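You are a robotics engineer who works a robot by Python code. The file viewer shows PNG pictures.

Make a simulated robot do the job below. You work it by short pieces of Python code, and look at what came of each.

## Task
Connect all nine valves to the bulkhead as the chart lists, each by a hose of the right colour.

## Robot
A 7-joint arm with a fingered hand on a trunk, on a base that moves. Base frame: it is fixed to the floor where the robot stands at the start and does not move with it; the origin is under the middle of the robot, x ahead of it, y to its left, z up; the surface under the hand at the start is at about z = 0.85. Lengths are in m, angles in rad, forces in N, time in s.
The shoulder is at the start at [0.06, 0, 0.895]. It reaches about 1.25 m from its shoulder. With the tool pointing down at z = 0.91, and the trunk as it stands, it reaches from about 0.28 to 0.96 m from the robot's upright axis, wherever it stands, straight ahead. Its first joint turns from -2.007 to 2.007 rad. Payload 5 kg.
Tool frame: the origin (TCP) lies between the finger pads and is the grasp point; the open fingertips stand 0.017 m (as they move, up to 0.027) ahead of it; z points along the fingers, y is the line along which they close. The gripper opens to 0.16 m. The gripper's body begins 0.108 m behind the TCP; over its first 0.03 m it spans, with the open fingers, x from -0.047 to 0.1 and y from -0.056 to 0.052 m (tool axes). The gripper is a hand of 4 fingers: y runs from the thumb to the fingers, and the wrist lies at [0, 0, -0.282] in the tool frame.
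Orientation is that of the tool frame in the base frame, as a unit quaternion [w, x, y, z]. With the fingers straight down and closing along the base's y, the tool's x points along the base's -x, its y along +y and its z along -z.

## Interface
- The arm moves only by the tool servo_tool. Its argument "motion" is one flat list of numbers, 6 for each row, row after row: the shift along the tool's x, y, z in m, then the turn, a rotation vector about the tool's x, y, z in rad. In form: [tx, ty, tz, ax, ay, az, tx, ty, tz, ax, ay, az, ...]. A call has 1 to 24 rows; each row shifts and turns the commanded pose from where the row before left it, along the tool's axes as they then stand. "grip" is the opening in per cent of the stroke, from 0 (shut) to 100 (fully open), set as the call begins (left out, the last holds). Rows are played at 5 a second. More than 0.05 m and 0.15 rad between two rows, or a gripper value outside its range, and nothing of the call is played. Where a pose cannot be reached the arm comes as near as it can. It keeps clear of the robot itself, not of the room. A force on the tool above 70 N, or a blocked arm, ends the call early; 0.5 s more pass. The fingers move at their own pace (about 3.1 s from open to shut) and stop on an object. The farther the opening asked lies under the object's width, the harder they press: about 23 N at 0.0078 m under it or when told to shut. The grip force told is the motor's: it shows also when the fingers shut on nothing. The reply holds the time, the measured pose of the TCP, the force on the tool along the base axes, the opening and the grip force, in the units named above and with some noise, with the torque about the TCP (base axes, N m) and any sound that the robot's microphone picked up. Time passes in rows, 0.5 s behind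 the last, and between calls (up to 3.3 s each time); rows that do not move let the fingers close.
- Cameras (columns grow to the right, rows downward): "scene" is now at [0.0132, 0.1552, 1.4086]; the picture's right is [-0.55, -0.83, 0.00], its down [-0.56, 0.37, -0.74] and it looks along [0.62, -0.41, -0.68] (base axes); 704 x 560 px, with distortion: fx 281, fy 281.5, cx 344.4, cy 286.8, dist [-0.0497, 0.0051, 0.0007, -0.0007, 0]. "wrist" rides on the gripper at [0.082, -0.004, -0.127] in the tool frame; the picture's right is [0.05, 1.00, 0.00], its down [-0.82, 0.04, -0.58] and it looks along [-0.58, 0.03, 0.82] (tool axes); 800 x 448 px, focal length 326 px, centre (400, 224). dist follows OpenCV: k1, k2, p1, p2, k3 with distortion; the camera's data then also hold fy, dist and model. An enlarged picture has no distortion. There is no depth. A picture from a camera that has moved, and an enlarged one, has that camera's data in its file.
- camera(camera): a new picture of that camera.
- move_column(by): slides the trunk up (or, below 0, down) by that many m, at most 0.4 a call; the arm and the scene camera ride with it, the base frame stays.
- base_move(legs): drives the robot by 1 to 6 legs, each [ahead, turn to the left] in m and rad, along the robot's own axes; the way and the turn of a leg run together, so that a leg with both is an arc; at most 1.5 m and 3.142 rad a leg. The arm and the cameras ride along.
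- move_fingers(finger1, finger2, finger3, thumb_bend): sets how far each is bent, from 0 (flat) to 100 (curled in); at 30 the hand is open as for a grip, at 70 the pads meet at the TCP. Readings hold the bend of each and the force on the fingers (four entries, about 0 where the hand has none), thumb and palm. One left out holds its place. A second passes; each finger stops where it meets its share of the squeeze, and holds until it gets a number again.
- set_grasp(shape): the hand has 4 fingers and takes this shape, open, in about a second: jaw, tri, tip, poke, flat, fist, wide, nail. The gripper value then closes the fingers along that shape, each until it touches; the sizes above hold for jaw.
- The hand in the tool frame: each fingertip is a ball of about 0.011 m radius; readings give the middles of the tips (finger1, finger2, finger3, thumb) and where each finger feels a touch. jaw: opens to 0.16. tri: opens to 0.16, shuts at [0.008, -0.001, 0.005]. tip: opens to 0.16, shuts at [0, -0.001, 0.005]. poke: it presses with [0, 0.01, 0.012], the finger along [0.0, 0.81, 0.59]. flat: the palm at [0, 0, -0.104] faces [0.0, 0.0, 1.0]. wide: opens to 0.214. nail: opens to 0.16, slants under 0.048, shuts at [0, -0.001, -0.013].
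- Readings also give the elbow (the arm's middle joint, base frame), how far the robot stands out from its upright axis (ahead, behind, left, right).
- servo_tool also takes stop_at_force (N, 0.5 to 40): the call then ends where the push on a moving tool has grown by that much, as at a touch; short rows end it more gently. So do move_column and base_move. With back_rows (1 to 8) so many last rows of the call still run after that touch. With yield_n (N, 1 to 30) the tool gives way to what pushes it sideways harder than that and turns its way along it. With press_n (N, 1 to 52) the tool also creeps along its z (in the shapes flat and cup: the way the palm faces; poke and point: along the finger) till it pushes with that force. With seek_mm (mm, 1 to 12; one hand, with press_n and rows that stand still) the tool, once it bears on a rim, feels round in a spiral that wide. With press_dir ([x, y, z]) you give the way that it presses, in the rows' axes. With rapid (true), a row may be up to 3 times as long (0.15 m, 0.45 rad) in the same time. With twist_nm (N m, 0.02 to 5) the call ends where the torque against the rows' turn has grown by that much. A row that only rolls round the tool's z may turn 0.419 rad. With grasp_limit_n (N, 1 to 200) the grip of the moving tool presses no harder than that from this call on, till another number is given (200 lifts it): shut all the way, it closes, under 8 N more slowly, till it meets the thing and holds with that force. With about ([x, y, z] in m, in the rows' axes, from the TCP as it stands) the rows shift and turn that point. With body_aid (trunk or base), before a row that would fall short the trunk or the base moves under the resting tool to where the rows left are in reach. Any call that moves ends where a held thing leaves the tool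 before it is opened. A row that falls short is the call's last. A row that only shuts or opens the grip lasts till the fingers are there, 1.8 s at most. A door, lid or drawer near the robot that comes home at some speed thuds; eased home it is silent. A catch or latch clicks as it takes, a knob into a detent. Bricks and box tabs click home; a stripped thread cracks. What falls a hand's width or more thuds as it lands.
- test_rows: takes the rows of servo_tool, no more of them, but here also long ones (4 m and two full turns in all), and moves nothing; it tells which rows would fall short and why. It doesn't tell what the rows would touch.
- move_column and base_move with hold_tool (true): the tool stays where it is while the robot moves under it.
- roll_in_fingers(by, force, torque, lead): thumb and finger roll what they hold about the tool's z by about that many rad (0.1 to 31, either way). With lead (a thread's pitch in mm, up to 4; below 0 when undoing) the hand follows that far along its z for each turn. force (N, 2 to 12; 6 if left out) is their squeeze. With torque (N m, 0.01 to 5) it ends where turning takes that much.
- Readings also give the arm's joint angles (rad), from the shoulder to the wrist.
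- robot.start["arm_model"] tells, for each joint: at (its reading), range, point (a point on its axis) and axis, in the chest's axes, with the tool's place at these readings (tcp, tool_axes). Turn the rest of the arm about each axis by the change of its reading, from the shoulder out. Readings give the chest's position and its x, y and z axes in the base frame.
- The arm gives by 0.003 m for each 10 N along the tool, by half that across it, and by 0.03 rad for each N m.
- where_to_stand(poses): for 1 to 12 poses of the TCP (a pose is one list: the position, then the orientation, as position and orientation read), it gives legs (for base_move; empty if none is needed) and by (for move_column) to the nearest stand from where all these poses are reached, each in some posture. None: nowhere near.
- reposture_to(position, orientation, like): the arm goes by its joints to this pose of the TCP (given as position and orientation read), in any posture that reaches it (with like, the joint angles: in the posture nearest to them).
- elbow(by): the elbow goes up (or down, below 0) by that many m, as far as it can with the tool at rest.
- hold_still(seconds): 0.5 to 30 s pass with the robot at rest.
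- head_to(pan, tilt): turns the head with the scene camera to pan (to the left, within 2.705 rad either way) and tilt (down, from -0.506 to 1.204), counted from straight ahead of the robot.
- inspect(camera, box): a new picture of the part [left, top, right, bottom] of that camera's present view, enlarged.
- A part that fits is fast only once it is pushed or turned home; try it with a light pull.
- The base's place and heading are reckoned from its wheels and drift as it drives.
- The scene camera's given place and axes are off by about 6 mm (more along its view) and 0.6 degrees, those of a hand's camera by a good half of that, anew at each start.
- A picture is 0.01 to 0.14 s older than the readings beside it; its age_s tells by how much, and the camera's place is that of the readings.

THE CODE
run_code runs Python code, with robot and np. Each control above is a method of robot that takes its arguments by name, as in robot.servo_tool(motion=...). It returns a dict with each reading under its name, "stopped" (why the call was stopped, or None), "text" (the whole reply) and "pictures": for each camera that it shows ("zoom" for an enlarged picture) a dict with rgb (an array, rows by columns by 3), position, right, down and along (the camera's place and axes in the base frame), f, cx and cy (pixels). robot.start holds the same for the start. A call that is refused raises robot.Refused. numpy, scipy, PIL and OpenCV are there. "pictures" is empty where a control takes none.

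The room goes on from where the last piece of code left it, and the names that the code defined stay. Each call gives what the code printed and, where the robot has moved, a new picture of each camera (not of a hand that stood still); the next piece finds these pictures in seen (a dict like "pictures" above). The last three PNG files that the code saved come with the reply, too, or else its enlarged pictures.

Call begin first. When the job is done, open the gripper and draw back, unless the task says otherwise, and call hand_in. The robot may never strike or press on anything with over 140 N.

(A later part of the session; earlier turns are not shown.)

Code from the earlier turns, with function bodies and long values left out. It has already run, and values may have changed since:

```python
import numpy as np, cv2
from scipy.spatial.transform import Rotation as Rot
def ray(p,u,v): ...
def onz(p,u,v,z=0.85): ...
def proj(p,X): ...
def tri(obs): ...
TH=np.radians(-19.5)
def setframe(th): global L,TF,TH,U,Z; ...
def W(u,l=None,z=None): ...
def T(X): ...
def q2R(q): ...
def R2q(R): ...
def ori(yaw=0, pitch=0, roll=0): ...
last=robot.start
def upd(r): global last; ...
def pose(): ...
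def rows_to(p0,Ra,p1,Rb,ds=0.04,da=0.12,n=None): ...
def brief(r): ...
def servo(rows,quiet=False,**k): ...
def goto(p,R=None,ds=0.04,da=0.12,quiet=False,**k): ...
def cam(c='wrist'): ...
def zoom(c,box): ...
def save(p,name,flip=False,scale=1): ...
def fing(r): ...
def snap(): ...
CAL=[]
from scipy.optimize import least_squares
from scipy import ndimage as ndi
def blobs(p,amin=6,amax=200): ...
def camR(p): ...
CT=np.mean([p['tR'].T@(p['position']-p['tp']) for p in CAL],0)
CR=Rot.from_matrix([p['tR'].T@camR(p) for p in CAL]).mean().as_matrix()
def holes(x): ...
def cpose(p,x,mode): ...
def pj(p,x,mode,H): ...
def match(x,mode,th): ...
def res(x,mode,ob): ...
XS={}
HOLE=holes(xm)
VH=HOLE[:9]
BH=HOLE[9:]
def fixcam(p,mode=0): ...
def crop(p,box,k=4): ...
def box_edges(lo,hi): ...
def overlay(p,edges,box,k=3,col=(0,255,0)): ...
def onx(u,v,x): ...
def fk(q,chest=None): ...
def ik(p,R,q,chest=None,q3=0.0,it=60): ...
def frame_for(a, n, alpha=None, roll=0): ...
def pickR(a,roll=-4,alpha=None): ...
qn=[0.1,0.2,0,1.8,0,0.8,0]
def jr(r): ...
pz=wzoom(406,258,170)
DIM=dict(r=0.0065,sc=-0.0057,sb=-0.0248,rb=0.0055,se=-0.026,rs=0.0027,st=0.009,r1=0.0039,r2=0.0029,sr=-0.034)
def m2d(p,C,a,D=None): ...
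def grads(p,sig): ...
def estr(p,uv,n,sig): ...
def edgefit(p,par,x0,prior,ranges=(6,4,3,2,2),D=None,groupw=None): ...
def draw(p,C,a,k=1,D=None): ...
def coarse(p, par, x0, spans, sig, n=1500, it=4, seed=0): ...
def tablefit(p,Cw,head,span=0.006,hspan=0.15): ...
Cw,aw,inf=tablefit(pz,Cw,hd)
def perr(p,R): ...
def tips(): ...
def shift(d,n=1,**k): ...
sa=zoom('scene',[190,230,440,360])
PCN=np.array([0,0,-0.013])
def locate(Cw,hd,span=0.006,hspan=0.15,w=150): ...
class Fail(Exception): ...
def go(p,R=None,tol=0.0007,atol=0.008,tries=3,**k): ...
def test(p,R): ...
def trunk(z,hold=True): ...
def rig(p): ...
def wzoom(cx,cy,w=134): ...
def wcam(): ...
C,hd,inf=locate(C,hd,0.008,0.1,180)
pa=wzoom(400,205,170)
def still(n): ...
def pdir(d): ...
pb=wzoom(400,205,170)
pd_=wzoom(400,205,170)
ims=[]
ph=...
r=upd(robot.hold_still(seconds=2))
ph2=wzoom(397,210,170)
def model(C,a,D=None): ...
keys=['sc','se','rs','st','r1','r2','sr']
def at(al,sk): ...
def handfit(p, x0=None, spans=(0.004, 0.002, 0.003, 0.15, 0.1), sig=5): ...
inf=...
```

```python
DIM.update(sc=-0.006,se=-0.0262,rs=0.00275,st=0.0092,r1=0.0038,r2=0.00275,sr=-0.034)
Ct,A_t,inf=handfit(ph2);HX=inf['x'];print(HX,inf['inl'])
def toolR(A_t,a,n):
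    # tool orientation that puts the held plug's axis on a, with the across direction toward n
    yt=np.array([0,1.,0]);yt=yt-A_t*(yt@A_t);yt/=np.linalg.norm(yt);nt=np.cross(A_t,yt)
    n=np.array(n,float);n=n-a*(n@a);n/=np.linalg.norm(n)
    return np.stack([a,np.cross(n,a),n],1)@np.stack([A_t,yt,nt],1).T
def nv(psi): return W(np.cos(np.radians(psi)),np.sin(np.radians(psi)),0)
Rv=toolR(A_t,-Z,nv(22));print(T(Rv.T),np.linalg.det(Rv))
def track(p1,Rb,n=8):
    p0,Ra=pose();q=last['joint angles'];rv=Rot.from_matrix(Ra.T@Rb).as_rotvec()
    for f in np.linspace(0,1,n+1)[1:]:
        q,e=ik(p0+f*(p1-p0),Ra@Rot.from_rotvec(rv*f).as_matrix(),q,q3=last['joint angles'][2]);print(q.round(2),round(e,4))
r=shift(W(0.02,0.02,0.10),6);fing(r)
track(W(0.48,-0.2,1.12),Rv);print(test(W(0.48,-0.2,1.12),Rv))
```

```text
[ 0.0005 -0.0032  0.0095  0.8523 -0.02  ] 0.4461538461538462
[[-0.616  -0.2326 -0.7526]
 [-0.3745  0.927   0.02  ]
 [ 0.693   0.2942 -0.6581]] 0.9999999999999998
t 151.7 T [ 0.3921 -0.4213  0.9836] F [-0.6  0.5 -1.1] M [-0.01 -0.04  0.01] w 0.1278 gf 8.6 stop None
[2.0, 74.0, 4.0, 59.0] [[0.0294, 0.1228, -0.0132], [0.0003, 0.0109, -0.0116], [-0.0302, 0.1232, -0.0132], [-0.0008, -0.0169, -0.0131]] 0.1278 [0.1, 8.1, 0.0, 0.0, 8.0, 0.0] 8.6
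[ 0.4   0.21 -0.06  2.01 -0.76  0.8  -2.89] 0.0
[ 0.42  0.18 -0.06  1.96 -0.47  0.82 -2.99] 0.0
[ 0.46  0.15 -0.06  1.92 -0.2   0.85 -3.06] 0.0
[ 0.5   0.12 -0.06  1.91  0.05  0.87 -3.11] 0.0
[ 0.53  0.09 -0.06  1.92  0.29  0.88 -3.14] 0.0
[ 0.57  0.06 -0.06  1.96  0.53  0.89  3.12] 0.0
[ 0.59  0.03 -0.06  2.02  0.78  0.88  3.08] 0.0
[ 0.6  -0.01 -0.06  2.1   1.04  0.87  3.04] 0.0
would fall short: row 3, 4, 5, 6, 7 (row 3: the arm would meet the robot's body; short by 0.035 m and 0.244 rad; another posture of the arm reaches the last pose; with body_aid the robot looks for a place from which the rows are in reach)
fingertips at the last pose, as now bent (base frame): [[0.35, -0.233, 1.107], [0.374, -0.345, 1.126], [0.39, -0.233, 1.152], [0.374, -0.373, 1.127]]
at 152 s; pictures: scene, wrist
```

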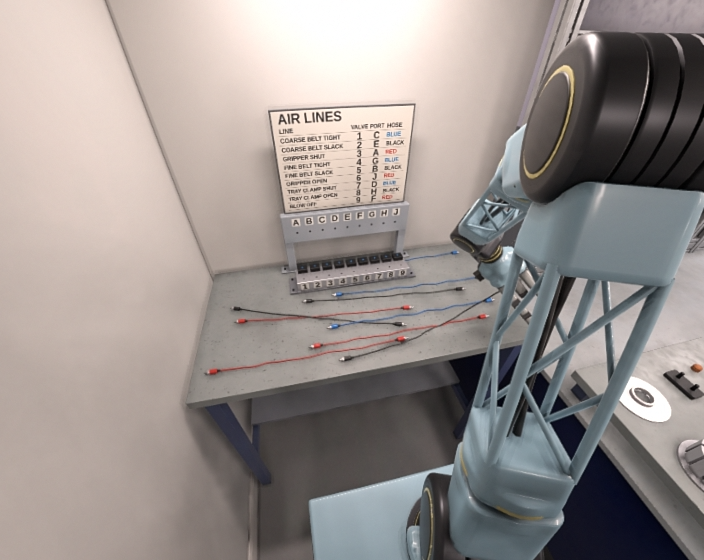

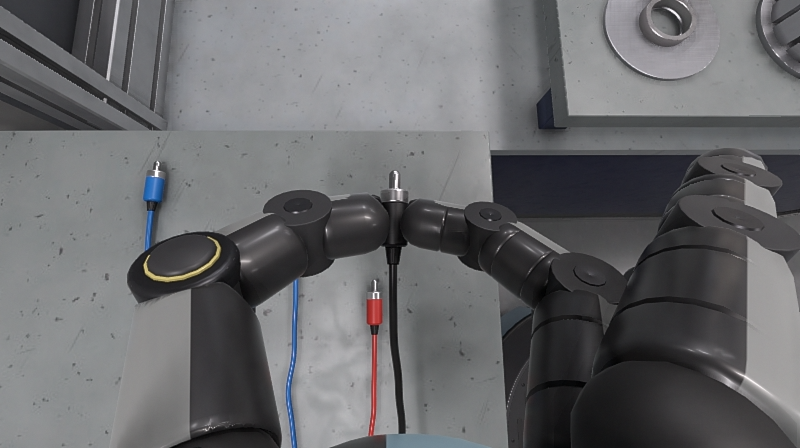

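```python
def flip(q):
    q=np.array(q).copy();q[4]+=np.pi;q[5]*=-1;q[6]+=np.pi;return (q+np.pi)%(2*np.pi)-np.pi
def nb(rho): return -Z*np.cos(np.radians(rho))-L*np.sin(np.radians(rho))
Rb=toolR(A_t,U,nb(40));print(T(Rb.T))
for ch in (0.8,0.9,1.0,1.1):
    for i in (0,4,8):
        q,e=ik(VH[i]+0.03*Z-Rv@Ct,Rv,qn,ch);q2,e2=ik(BH[i]-0.02*U-Rb@Ct,Rb,qn,ch);print(ch,i,'V',q.round(2),' B',q2.round(2),flip(q2)[4:].round(2))
```

```text
[[ 0.7526  0.4116  0.514 ]
 [-0.02   -0.7659  0.6427]
 [ 0.6581 -0.494  -0.5682]]
0.8 0 V [-0.17  0.19  0.    1.83  0.55  0.33 -2.22]  B [-0.45  0.46 -0.    1.3  -0.98  1.07  2.13] [ 2.16 -1.07 -1.01]
0.8 4 V [ 0.14  0.18  0.    1.84  0.89  0.52 -2.75]  B [-0.21  0.34 -0.    1.49 -0.98  0.84  2.03] [ 2.16 -0.84 -1.11]
0.8 8 V [ 0.43  0.28 -0.    1.7   0.95  0.76 -2.97]  B [ 0.07  0.31 -0.    1.52 -0.88  0.62  1.8 ] [ 2.26 -0.62 -1.34]
0.9 0 V [-0.17  0.28 -0.    1.95  1.15  0.19 -2.84]  B [-0.45  0.5  -0.    1.46 -1.09  0.97  2.33] [ 2.06 -0.97 -0.81]
0.9 4 V [0.14 0.27 0.   1.95 1.25 0.42 3.14]  B [-0.21  0.39 -0.    1.63 -1.15  0.74  2.27] [ 1.99 -0.74 -0.87]
0.9 8 V [0.43 0.36 0.   1.82 1.15 0.66 3.05]  B [ 0.07  0.36 -0.    1.67 -1.15  0.51  2.12] [ 1.99 -0.51 -1.02]
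1.0 0 V [-0.17  0.4   0.    2.02  2.2   0.21  2.38]  B [-0.45  0.58  0.    1.56 -1.21  0.9   2.53] [ 1.93 -0.9  -0.61]
1.0 4 V [ 0.14  0.4  -0.    2.03  1.72  0.41  2.63]  B [-0.21  0.47  0.    1.73 -1.36  0.68  2.55] [ 1.78 -0.68 -0.59]
1.0 8 V [0.43 0.48 0.   1.89 1.4  0.6  2.74]  B [ 0.07  0.45  0.    1.77 -1.5   0.46  2.52] [ 1.64 -0.46 -0.63]
1.1 0 V [-0.17  0.56  0.    2.06  2.63  0.36  1.93]  B [-0.45  0.68  0.    1.62 -1.34  0.85  2.74] [ 1.8  -0.85 -0.4 ]
1.1 4 V [0.14 0.56 0.   2.06 2.11 0.47 2.2 ]  B [-0.21  0.59  0.    1.79 -1.58  0.67  2.83] [ 1.56 -0.67 -0.31]
1.1 8 V [ 0.43  0.62 -0.    1.93  1.66  0.6   2.43]  B [ 0.07  0.57 -0.    1.83 -1.85  0.48  2.91] [ 1.29 -0.48 -0.23]
at 152 s; pictures: none, as the robot has not moved
```

```python
def repose(p,R,flipped,q3=0.0,show=True):
    q,e=ik(p,R,qn,q3=q3)
    if flipped:q=flip(q)
    if show:print('like',q.round(2),round(e,4))
    r=upd(robot.reposture_to(position=[float(x) for x in p],orientation=[float(x) for x in R2q(R)],like=[float(x) for x in q]))
    if show:brief(r);jr(r)
    if r['stopped']:raise Fail(r['stopped'])
    return r
r=shift(W(0.03,0.03,0.05),4)
trunk(1.1)
r=repose(W(0.52,-0.18,1.10),Rv,True);fing(r)
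sa=zoom('scene',[220,230,520,420]);save(sa,'a.png')
```

```text
t 153.4 T [ 0.4233 -0.3927  1.0316] F [ 1.   0.8 -0.5] M [ 0.02 -0.02 -0.04] w 0.1278 gf 8.0 stop None
like [ 0.58  0.17  0.    2.19 -1.83 -0.7  -0.41] 0.0
Traceback (most recent call last):
  File "code36", line 11, in <module>
    r=repose(W(0.52,-0.18,1.10),Rv,True);fing(r)
  File "code36", line 5, in repose
    r=upd(robot.reposture_to(position=[float(x) for x in p],orientation=[float(x) for x in R2q(R)],like=[float(x) for x in q]))
          ~~~~~~~~~~~~~~~~~~^^^^^^^^^^^^^^^^^^^^^^^^^^^^^^^^^^^^^^^^^^^^^^^^^^^^^^^^^^^^^^^^^^^^^^^^^^^^^^^^^^^^^^^^^^^^^^^^^^
Refused: it found no way there; nothing moved
at 156 s; pictures: scene, wrist
```

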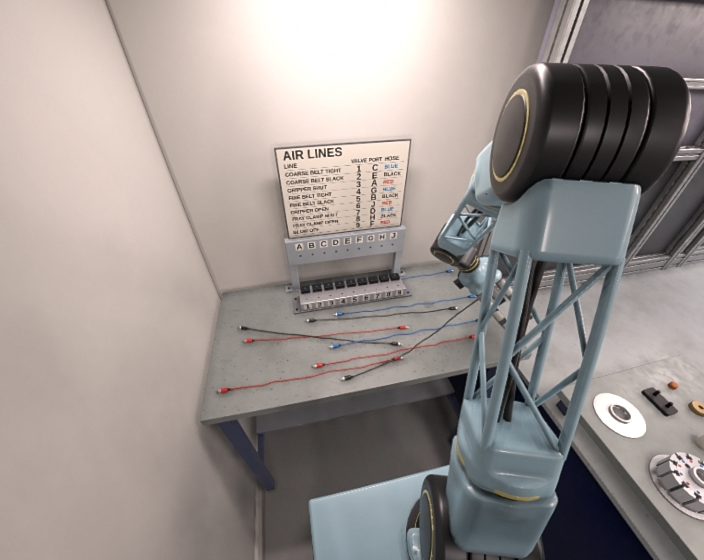

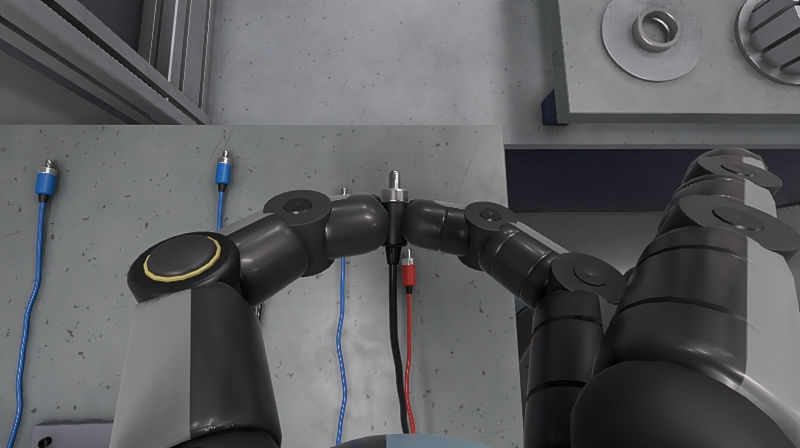

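```python
def jposes(q1,p1,R1,n=16):
    q0=np.array(last['joint angles']);p0,Ra=pose();f0=fk(q0);f1=fk(q1)
    d0=p0-f0[0];d1=p1-f1[0];e0=Rot.from_matrix(Ra@f0[1].T).as_rotvec();e1=Rot.from_matrix(R1@f1[1].T).as_rotvec()
    out=[]
    for f in np.linspace(0,1,n+1):
        p,R,_,_=fk(q0+f*(q1-q0));out.append((p+d0*(1-f)+d1*f,Rot.from_rotvec(e0*(1-f)+e1*f).as_matrix()@R))
    return out
def poses2rows(ps,ds=0.04,da=0.12):
    rows=[]
    for (p0,Ra),(p1,Rb_) in zip(ps[:-1],ps[1:]):rows+=rows_to(p0,Ra,p1,Rb_,ds,da)
    return rows
def flat(rows):return [float(x) for row in rows for x in row]
print(last['joint angles'],last['chest position'])
p1=W(0.55,-0.15,1.08);q1=flip(ik(p1,Rv,qn)[0]);print(q1)
ps=jposes(q1,p1,Rv,20)
for p,R in ps[::2]:print(T(p),T(R@A_t))
rows=poses2rows(ps);print(len(rows));print(robot.test_rows(motion=flat(rows[:24]))['text'])
```

```text
[0.333, 0.351, -0.037, 2.07, -1.122, 0.812, -2.606] [-0.1303, 0.0478, 1.0967]
[ 0.491   0.214   0.      2.1839 -1.7367 -0.637  -0.4539]
[ 0.4242 -0.3914  1.0328] [-0.0297 -0.998   0.0555]
[ 0.4558 -0.3878  1.0303] [-0.0714 -0.9975  0.0016]
[ 0.4855 -0.3782  1.0301] [-0.0985 -0.9909 -0.0919]
[ 0.5121 -0.3629  1.0319] [-0.1051 -0.9705 -0.2169]
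[ 0.5348 -0.3422  1.0353] [-0.0906 -0.9275 -0.3627]
[ 0.5526 -0.3168  1.0401] [-0.0592 -0.8539 -0.517 ]
[ 0.5648 -0.2875  1.0461] [-0.0197 -0.7445 -0.6673]
[ 0.5709 -0.2552  1.0532] [ 0.0169 -0.5983 -0.8011]
[ 0.5705 -0.2208  1.0612] [ 0.0386 -0.419  -0.9072]
[ 0.5636 -0.1853  1.0701] [ 0.0351 -0.2153 -0.9759]
[ 0.55 -0.15  1.08] [-0.  0. -1.]
20
every row is in reach
fingertips at the last pose, as now bent (base frame): [[0.431, -0.211, 1.069], [0.455, -0.323, 1.088], [0.47, -0.211, 1.114], [0.454, -0.351, 1.088]]
at 156 s; pictures: scene, wrist
```

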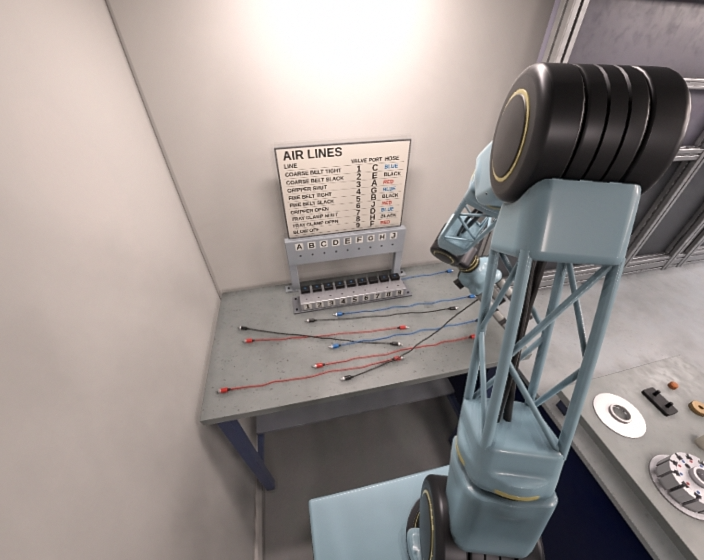

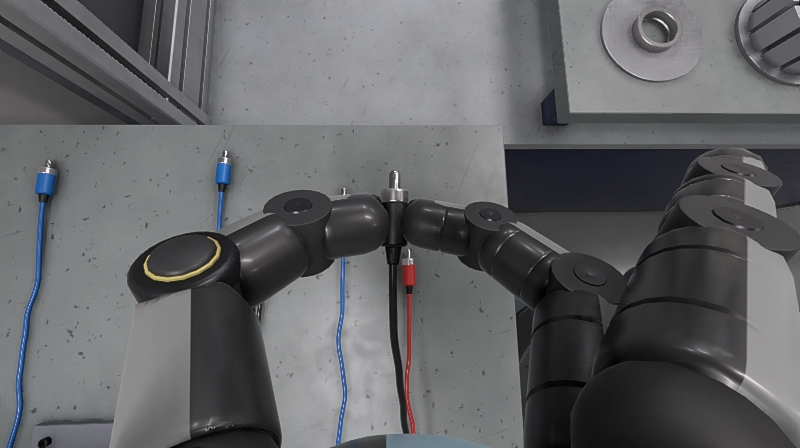

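```python
def play(rows,**k):
    while rows:
        r=servo(rows[:24],quiet=True,**k);rows=rows[24:]
        if r['stopped'] or 'out of reach' in r['text']:
            brief(r);jr(r);raise Fail('play')
    return r
r=play(rows);brief(r);jr(r);fing(r)
sa=zoom('scene',[220,230,520,420]);save(sa,'a.png')
ph=wzoom(397,212,190);Ct,A_t,inf=handfit(ph,HX);print((inf['x'][:3]*1000).round(2),np.degrees(inf['x'][3:]).round(1),round(inf['inl'],2));save(inf['im'],'b.png')
```

```text
t 160.0 T [ 0.5516 -0.1498  1.0801] F [-0.1  0.1 -0.3] M [-0.01 -0.01  0.  ] w 0.1278 gf 8.0 stop None
  q [ 0.44  0.22 -0.06  2.19 -1.72 -0.65 -0.47] []
[2.0, 74.0, 4.0, 59.0] [[0.0294, 0.1228, -0.0132], [0.0003, 0.0109, -0.0116], [-0.0302, 0.1232, -0.0132], [-0.0008, -0.0169, -0.0131]] 0.1278 [0.1, 8.0, 0.0, 0.1, 8.1, 0.1] 8.0
[ 0.7  -3.31  9.32] [51.9 -1.4] 0.7
at 161 s; pictures: scene, wrist, a.png, b.png
```

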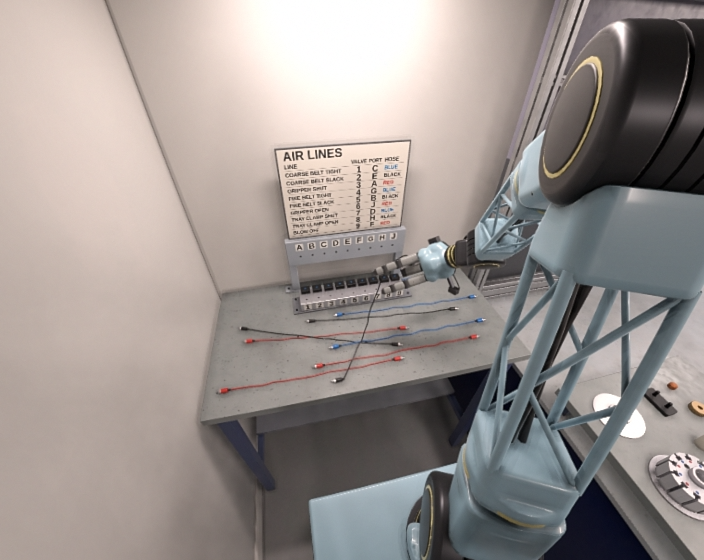

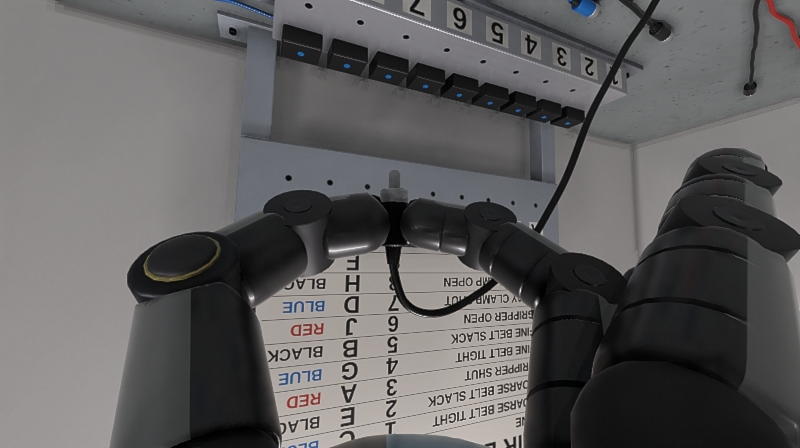

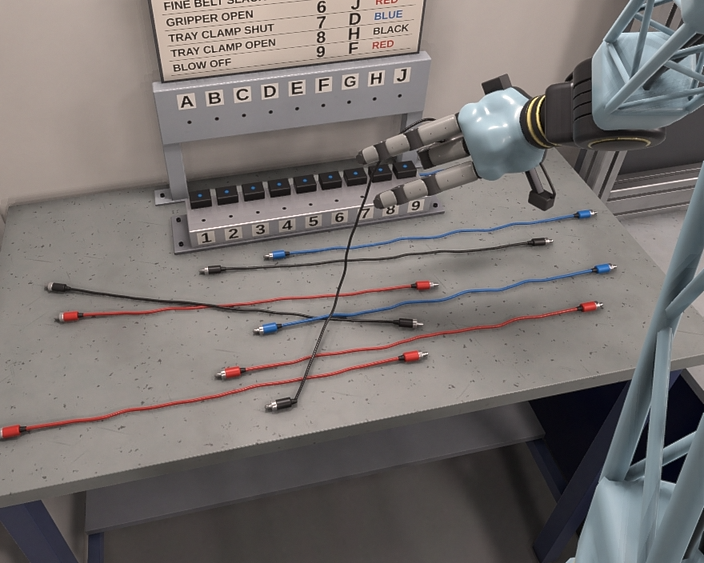

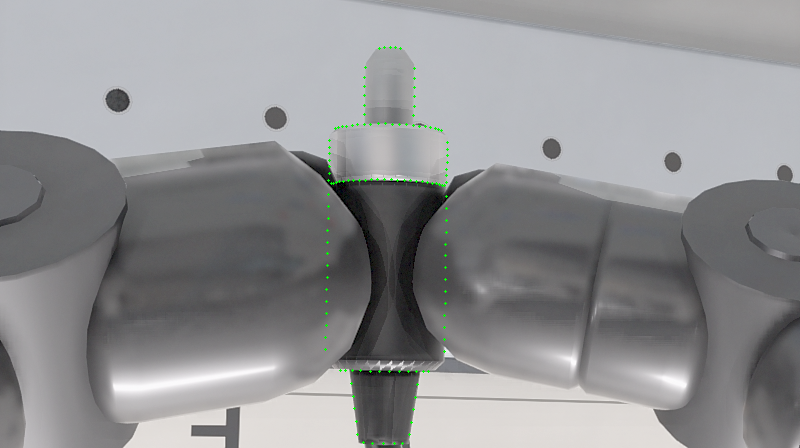

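```python
HX=inf['x'];Rv=toolR(A_t,-Z,nv(22))
r=go(VH[1]+W(-0.06,0,0.12)-Rv@Ct,Rv,tol=0.003,atol=0.03);jr(r)
r=go(VH[1]+0.035*Z-Rv@Ct,Rv);jr(r);print(tips())
ph=wzoom(397,212,190);Ct,A_t,inf=handfit(ph,HX);print((inf['x'][:3]*1000).round(2),np.degrees(inf['x'][3:]).round(1),round(inf['inl'],2));save(inf['im'],'b.png')
sa=zoom('scene',[250,250,430,400]);save(sa,'a.png')
pf=rig(cam());im=pf['rgb'].copy()
for x,y,A in blobs(pf):cv2.circle(im,(int(round(x)),int(round(y))),9,(0,255,0),1)
for x,y in proj(pf,HOLE):cv2.drawMarker(im,(int(round(x)),int(round(y))),(255,0,0),0,6,1)
save(im,'c.png',True,2)
```

```text
q [-0.07  0.33  0.04  2.22 -0.68 -0.37 -1.09] []
  q [-0.09  0.55  0.    2.09 -0.59 -0.46 -1.2 ] []
[[0.6057 0.2389 0.9307]
 [0.6657 0.1419 0.9498]
 [0.64   0.252  0.9776]
 [0.6757 0.1159 0.9509]]
[ 0.68 -3.39  9.67] [52.9 -1.2] 0.67
at 168 s; pictures: scene, wrist, b.png, a.png, c.png
```

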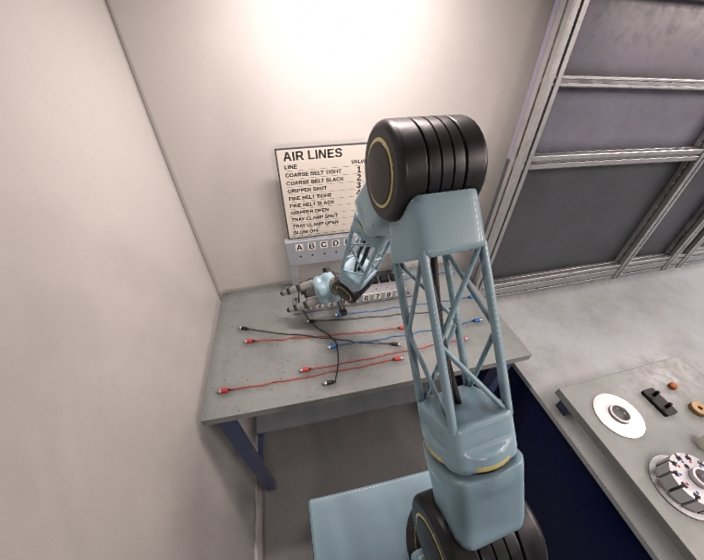

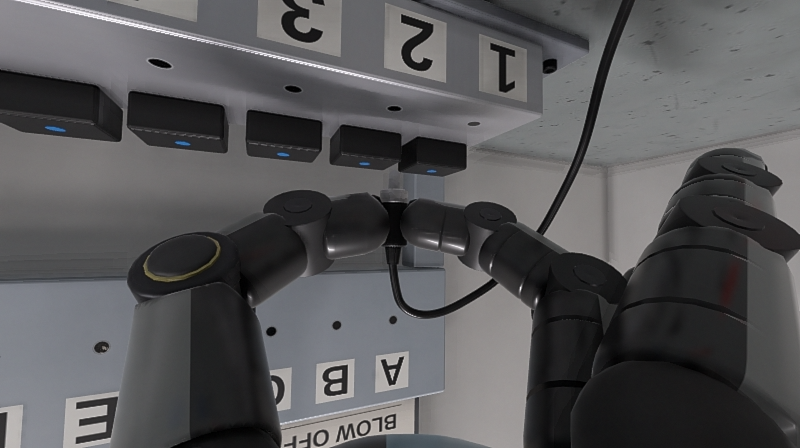

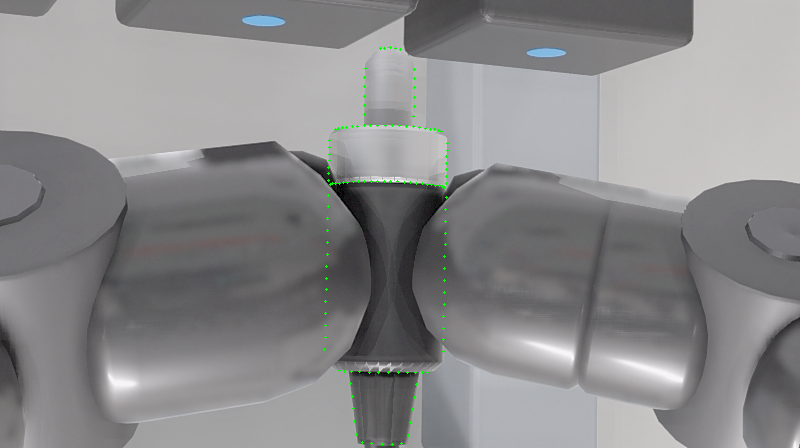

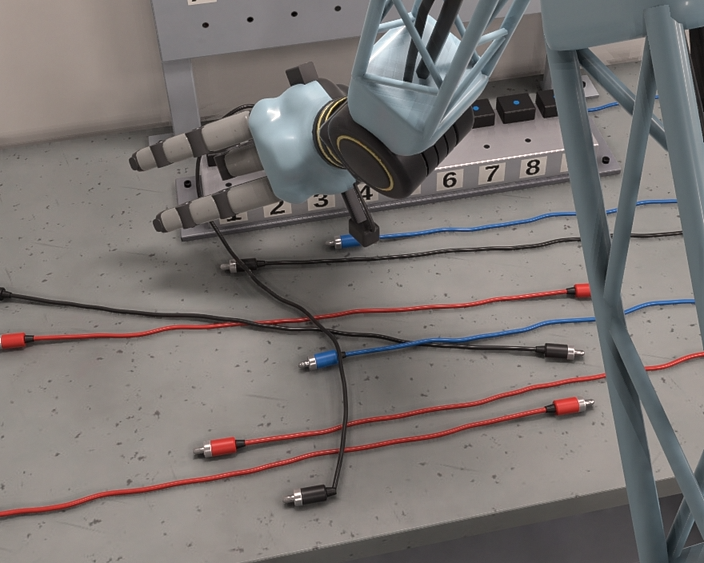

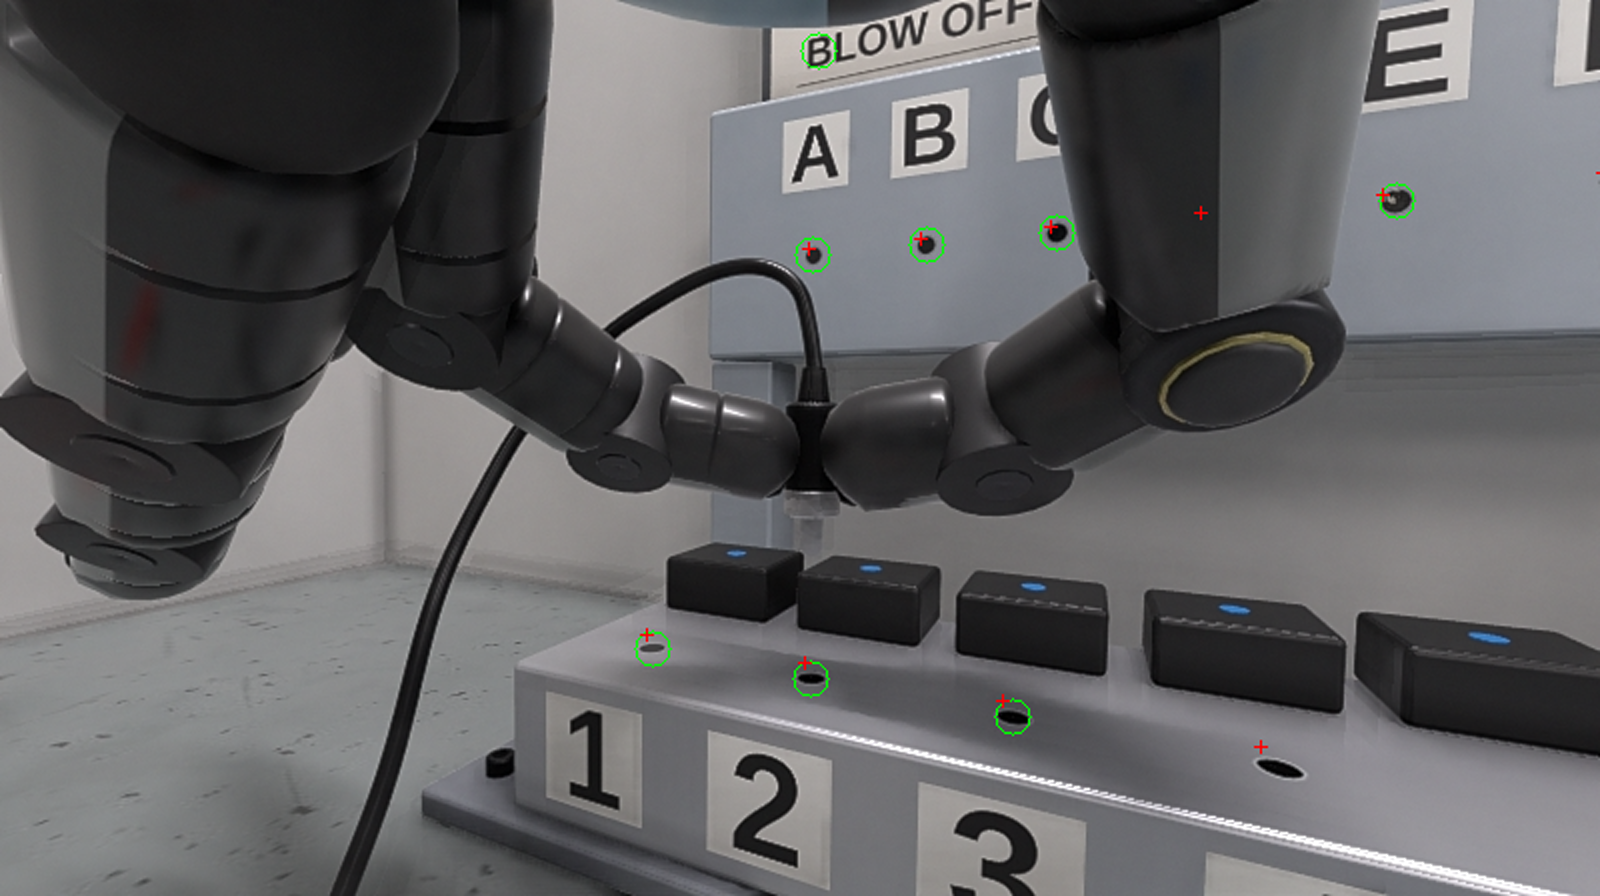

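```python
def spot(p,X,nrm,rad,kind,search):
    # centroid of a dark hole or a blue dot near the projection of X
    uv=proj(p,X)[0];c=(X-p['position']);dep=c@p['along']
    if dep<0.03:return None
    rp=rad*p['f']/dep*np.linalg.norm(c)/dep;cs=abs(c@nrm)/np.linalg.norm(c)
    Ae=np.pi*(rad*p['f']/dep)**2*cs*np.linalg.norm(c)/dep
    h=int(search+rp*1.3+5);x0,y0=int(round(uv[0]))-h,int(round(uv[1]))-h
    H,Wd=p['rgb'].shape[:2]
    xa,ya,xb,yb=max(x0,0),max(y0,0),min(x0+2*h+1,Wd),min(y0+2*h+1,H)
    if xb-xa<8 or yb-ya<8:return None
    pt=p['rgb'][ya:yb,xa:xb].astype(float)
    if kind=='hole':
        g=pt.mean(2);k=int(2*rp*1.3+3)|1
        bg=cv2.morphologyEx(g,cv2.MORPH_CLOSE,np.ones((k,k)));v=(bg-g)/np.maximum(bg,40);th=0.33
    else:
        v=(pt[...,2]-pt[...,0])/100;th=0.4
    lab,n=ndi.label(v>th);best=None
    for i in range(1,n+1):
        m=lab==i;A=m.sum()
        if A<0.55*Ae or A>1.9*Ae+12:continue
        md=ndi.binary_dilation(m,iterations=1)
        if md[0].any() or md[-1].any() or md[:,0].any() or md[:,-1].any():continue
        yy,xx=np.nonzero(md);w=np.clip(v[md]/np.median(v[m]),0.25,0.85)-0.25
        cx,cy=(w*xx).sum()/w.sum(),(w*yy).sum()/w.sum()
        if np.hypot(xx-cx,yy-cy).max()>rp*1.25+2.5:continue
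        if kind=='hole':
            ring=ndi.binary_dilation(md,iterations=2)&~ndi.binary_dilation(md,iterations=1)
            if np.percentile(g[ring],5)<0.6*np.median(g[ring]) or np.median(g[ring])<35:continue
        q=np.array([cx+xa,cy+ya]);d=np.linalg.norm(q-uv)
        if d<search and (best is None or d<best[0]):best=(d,q)
    return None if best is None else best[1]
def feats(x):
    l=np.array([-np.sin(x[9]),np.cos(x[9]),0]);k=(np.arange(9)-4)[:,None]*0.045*l
    return np.r_[x[0:3]-k,x[3:6]-k,x[6:9]-k]
FN=[Z]*9+[U]*9+[Z]*9;FRAD=[0.003]*18+[0.003]*9;FK=['hole']*18+['dot']*9
xf=np.r_[XS[1][:6],XS[1][:3]+W(0.044,0,0.017),XS[1][6]]
def detect(p,F,search):
    ob=[]
    for j in range(27):
        q=spot(p,F[j],FN[j],FRAD[j],FK[j],search)
        if q is not None:ob.append((j,q))
    return ob
ca=[fixcam(p,1) for p in CAL]+[pf]
obs=[detect(p,feats(xf),8) for p in ca];print([len(o) for o in obs],[j for j,_ in obs[-1]])
def moved(p,d):
    R=camR(p)@Rot.from_rotvec(d[3:]).as_matrix();q=dict(p);q.update(position=p['position']+d[:3],right=R[:,0],down=R[:,1],along=R[:,2]);return q
def pin(p,X):
    c=(X-p['position'])@np.stack([p['right'],p['down'],p['along']],1);return c[:,:2]/c[:,2:]*p['f']+[p['cx'],p['cy']]
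def rs(x):
    F=feats(x);out=[]
    for k,(p,o) in enumerate(zip(ca,obs)):
        d=x[10+6*k:16+6*k];out.append((pin(moved(p,d),F[[j for j,_ in o]])-np.array([q for _,q in o])).ravel()/0.2)
    d=x[10:].reshape(-1,6);out.append((d/np.r_[[0.0015]*3,[0.006]*3]).ravel())
    return np.concatenate(out)
o=least_squares(rs,np.r_[xf,np.zeros(6*len(ca))],loss='soft_l1',x_scale=0.001);xf=o.x[:10]
print(T(xf[:3]),T(xf[3:6]-xf[:3]),T(xf[6:9]-xf[:3]),np.degrees(xf[9]-TH),'rms px',0.2*o.fun[:-6*len(ca)].std())
print((o.x[10:].reshape(-1,6)*1000).round(1))
FE=feats(xf)
```

```text
[23, 19, 22, 23, 17, 23, 18, 17, 22, 9] [0, 1, 2, 9, 10, 11, 18, 19, 20]
[ 0.6797 -0.0028  0.8949] [0.1027 0.0001 0.1255] [ 0.0438 -0.      0.0171] 0.09747473843487248 rms px 0.3122147038136973
[[  0.8   0.8  -0.5   0.8  -2.9  -2.5]
 [  0.3   0.2   0.8   1.3  -3.1  -1.9]
 [ -1.3  -0.8  -0.2  -0.2  -2.1  -2.6]
 [  0.2  -0.3  -0.6   2.6  -2.3  -3.1]
 [ -0.3  -1.4   0.2  -0.1  -1.1   1. ]
 [ -0.6   1.1  -0.2  -0.1  -2.3  -2.4]
 [  0.3   0.5   0.1   1.7  -2.5  -3.3]
 [ -0.4  -0.6   1.2   3.6  -0.   -4.8]
 [ -0.4   0.2   0.9   1.9  -3.4  -3.5]
 [  2.    0.2  -2.3 -10.2   5.6  -3.2]]
at 168 s; pictures: none, as the robot has not moved
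```

```python
VH=FE[:9];BH=FE[9:18]
def reloc(show=False,skip=()):
    upd(robot.hold_still(seconds=0.5));p=rig(cam());d=np.zeros(6)
    for s in (14,5,2.5):
        ob=[(j,q) for j,q in detect(moved(p,d),FE,s) if j not in skip]
        if len(ob)<3:
            save(p,'c.png');raise Fail('few features %d'%len(ob))
        J=[j for j,_ in ob];Qs=np.array([q for _,q in ob])
        o=least_squares(lambda d:np.r_[(pin(moved(p,d),FE[J])-Qs).ravel()/0.25,d/np.r_[[0.003]*3,[0.008]*3]],d,loss='soft_l1',x_scale=0.001);d=o.x
    pm=moved(p,d);Rr=camR(p)@camR(pm).T
    F=(FE-pm['position'])@Rr.T+p['position']
    cov=np.linalg.inv(o.jac.T@o.jac)
    if show:print('reloc',J,'rms',round(0.25*o.fun[:-6].std(),2),'d',(T(d[:3])*1000).round(1),np.degrees(d[3:]).round(2),'sd',(np.sqrt(np.diag(cov))[:3]*1000).round(2))
    return F,Rr,p
def inhand(fast=True,show=True):
    global HX,Ct,A_t,HI
    p=wzoom(397,212,190)
    Ct_,At_,inf=handfit(p,HX,sig=0 if fast else 5)
    if fast and inf['inl']<0.5:
        c2=handfit(p,HX)
        if c2[2]['inl']>inf['inl']:Ct_,At_,inf=c2
    Ct,A_t,HX,HI=Ct_,At_,inf['x'],inf
    if show:print('hand',(HX[:3]*1000).round(2),np.degrees(HX[3:]).round(1),round(inf['inl'],2))
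    return inf
def plugpose():
    p,R=pose();return p+R@Ct,R@A_t
inhand();F,Rr,_=reloc(True);print(T(F[1]-FE[1]))
Rv=toolR(A_t,Rr@-Z,nv(22))
r=go(F[1]+0.0125*Z-Rv@Ct,Rv,tol=0.0004)
inhand();F,Rr,pf=reloc(True);c,a=plugpose();print('tip-hole',T(c+0.009*a-F[1])*1000,'axis',T(Rr.T@a))
pz_=wzoom(397,185,134);im=pz_['rgb'].copy()
for X in (F[1],c+0.009*a):cv2.drawMarker(im,tuple(np.round(proj(pz_,X)[0]).astype(int).tolist()),(255,0,0),0,10,1)
save(im,'a.png',True,2)
```

```text
hand [ 0.68 -3.38  9.67] [52.8 -1.2] 0.66
reloc [0, 1, 2, 3, 9, 10, 11, 13, 18, 19, 20, 21, 22] rms 0.12 d [ 1.2  1.3 -2.3] [-0.68  0.1  -0.18] sd [0.1  0.21 0.2 ]
[-0.0018 -0.0017  0.0005]
hand [ 0.7  -3.41  9.66] [53.2 -1.2] 0.73
reloc [0, 2, 3, 9, 10, 13, 21, 22] rms 0.1 d [ 2.  -0.4 -2.2] [-0.63  0.24 -0.15] sd [0.13 0.18 0.19]
tip-hole [ 0.4636 -0.8402  3.7379] axis [-0.0043 -0.0039 -1.    ]
at 172 s; pictures: scene, wrist, a.png
```

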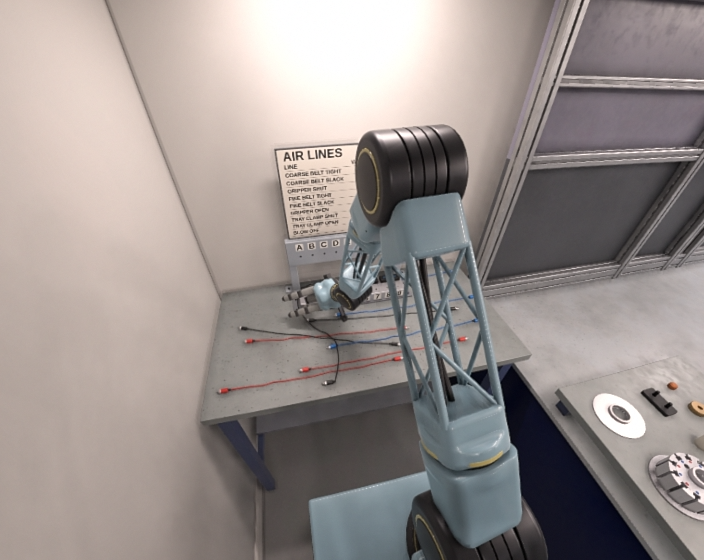

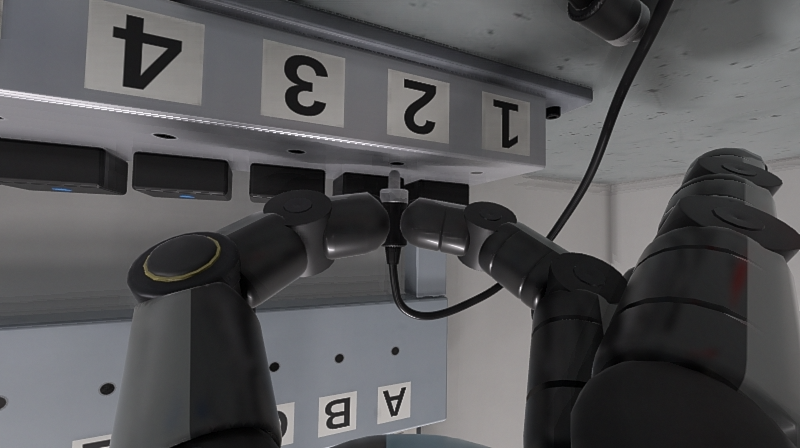

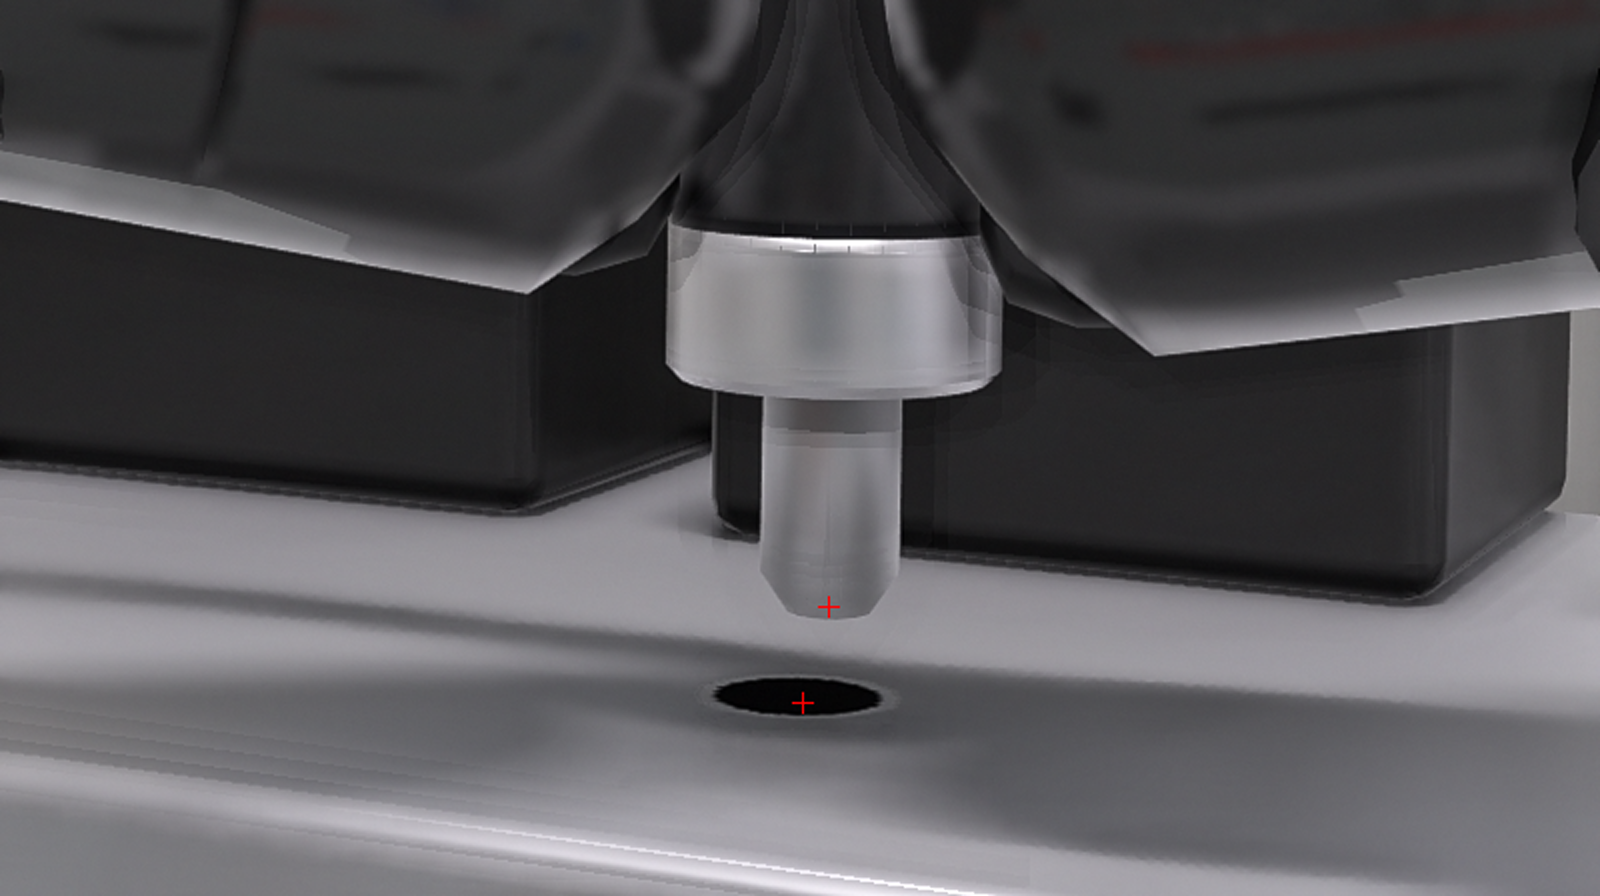

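```python
def rig(p):
    tp,tR=pose();p['pos0']=p['position'];p['R0']=camR(p);R=tR@CR
    p.update(position=tp+tR@CT,right=R[:,0],down=R[:,1],along=R[:,2],tp=tp,tR=tR,cx=p['cx']-0.5,cy=p['cy']-0.5);return p
inhand();F,Rr,pf=reloc(True);c,a=plugpose();e=F[1]-(c+0.009*a);ax=Rr@-Z;print(T(e)*1000)
r=shift(e-ax*(e@ax)+0.002*ax,2)
inhand();F,Rr,pf=reloc(True);c,a=plugpose();e=F[1]-(c+0.009*a);print(T(e)*1000)
def gap(h,ax):
    c,a=plugpose();return (h-c)@ax*1000
r=shift(0.012*ax,12,stop_at_force=4);print(gap(F[1],ax),r['text'])
save(wzoom(397,195,170),'a.png',True,2)
```

```text
hand [ 0.6  -3.34  9.48] [53.  -1.2] 0.72
reloc [0, 2, 3, 9, 10, 13, 21, 22] rms 0.08 d [ 2.2 -0.6 -2.3] [-0.59  0.18 -0.15] sd [0.12 0.18 0.19]
[-0.5614  1.0373 -3.6029]
t 172.7 T [0.6782 0.1374 0.9145] F [ 0.1 -0.1 -0.1] M [0.01 0.01 0.  ] w 0.1278 gf 7.8 stop None
hand [ 0.74 -3.36  9.89] [53.8 -1.2] 0.68
reloc [0, 3, 9, 10, 13, 21, 22] rms 0.11 d [ 0.6 -1.  -2.9] [-0.7   0.14 -0.15] sd [0.13 0.23 0.23]
[ 0.2464 -0.9909 -0.8887]
t 175.3 T [0.6757 0.1356 0.91  ] F [0.1 0.3 1.2] M [0.02 0.02 0.01] w 0.1279 gf 8.2 stop stopped in row 8: the force on the tool changed by as much as was asked; the commanded pose now lies on the row's line, as far along as the tool got
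5.258353494323836 t: 175.3
position: [0.6807, -0.1074, 0.91]
orientation: [0.439, -0.006, 0.898, 0.015]
ft_force: [0.2, 0.2, 1.2]
moment: [0.03, 0.01, 0.01]
gripper_width: 0.1279
grasp_force: 8.2
shape: fingers
bend: [2.0, 74.0, 4.0, 59.0]
finger forces: [0.1, 8.0, 0.0, 0.0, 8.6, 0.0]
fingertips: [[0.0294, 0.1228, -0.0132], [0.0003, 0.0109, -0.0116], [-0.0302, 0.1232, -0.0132], [-0.0008, -0.0169, -0.0131]]
touch: [-, [-0.0042, 0.004, -0.0018], -, [-0.0025, -0.0087, -0.0018]]
joint angles: [-0.122, 0.611, -0.037, 2.103, -0.524, -0.524, -1.253]
elbow: [0.2394, -0.0488, 1.4819]
joints allow a turn about the tool's z of: [6.283, -3.142]
trunk travel left (down, up): [-0.455, 0.535]
robot x, y, heading: [-0.1314, 0.0445, -0.356]
stands out: [0.839, 0.31, 0.35, 0.35]
chest position: [-0.1298, 0.0478, 1.1017]
chest axes: [[0.9375, -0.348, -0.0001], [0.348, 0.9375, -0.0001], [0.0001, 0.0, 1.0]]
head pan, tilt: [-0.201, 0.7]
stopped in row 8: the force on the tool changed by as much as was asked; the commanded pose now lies on the row's line, as far along as the tool got
at 175 s; pictures: scene, wrist, a.png
```

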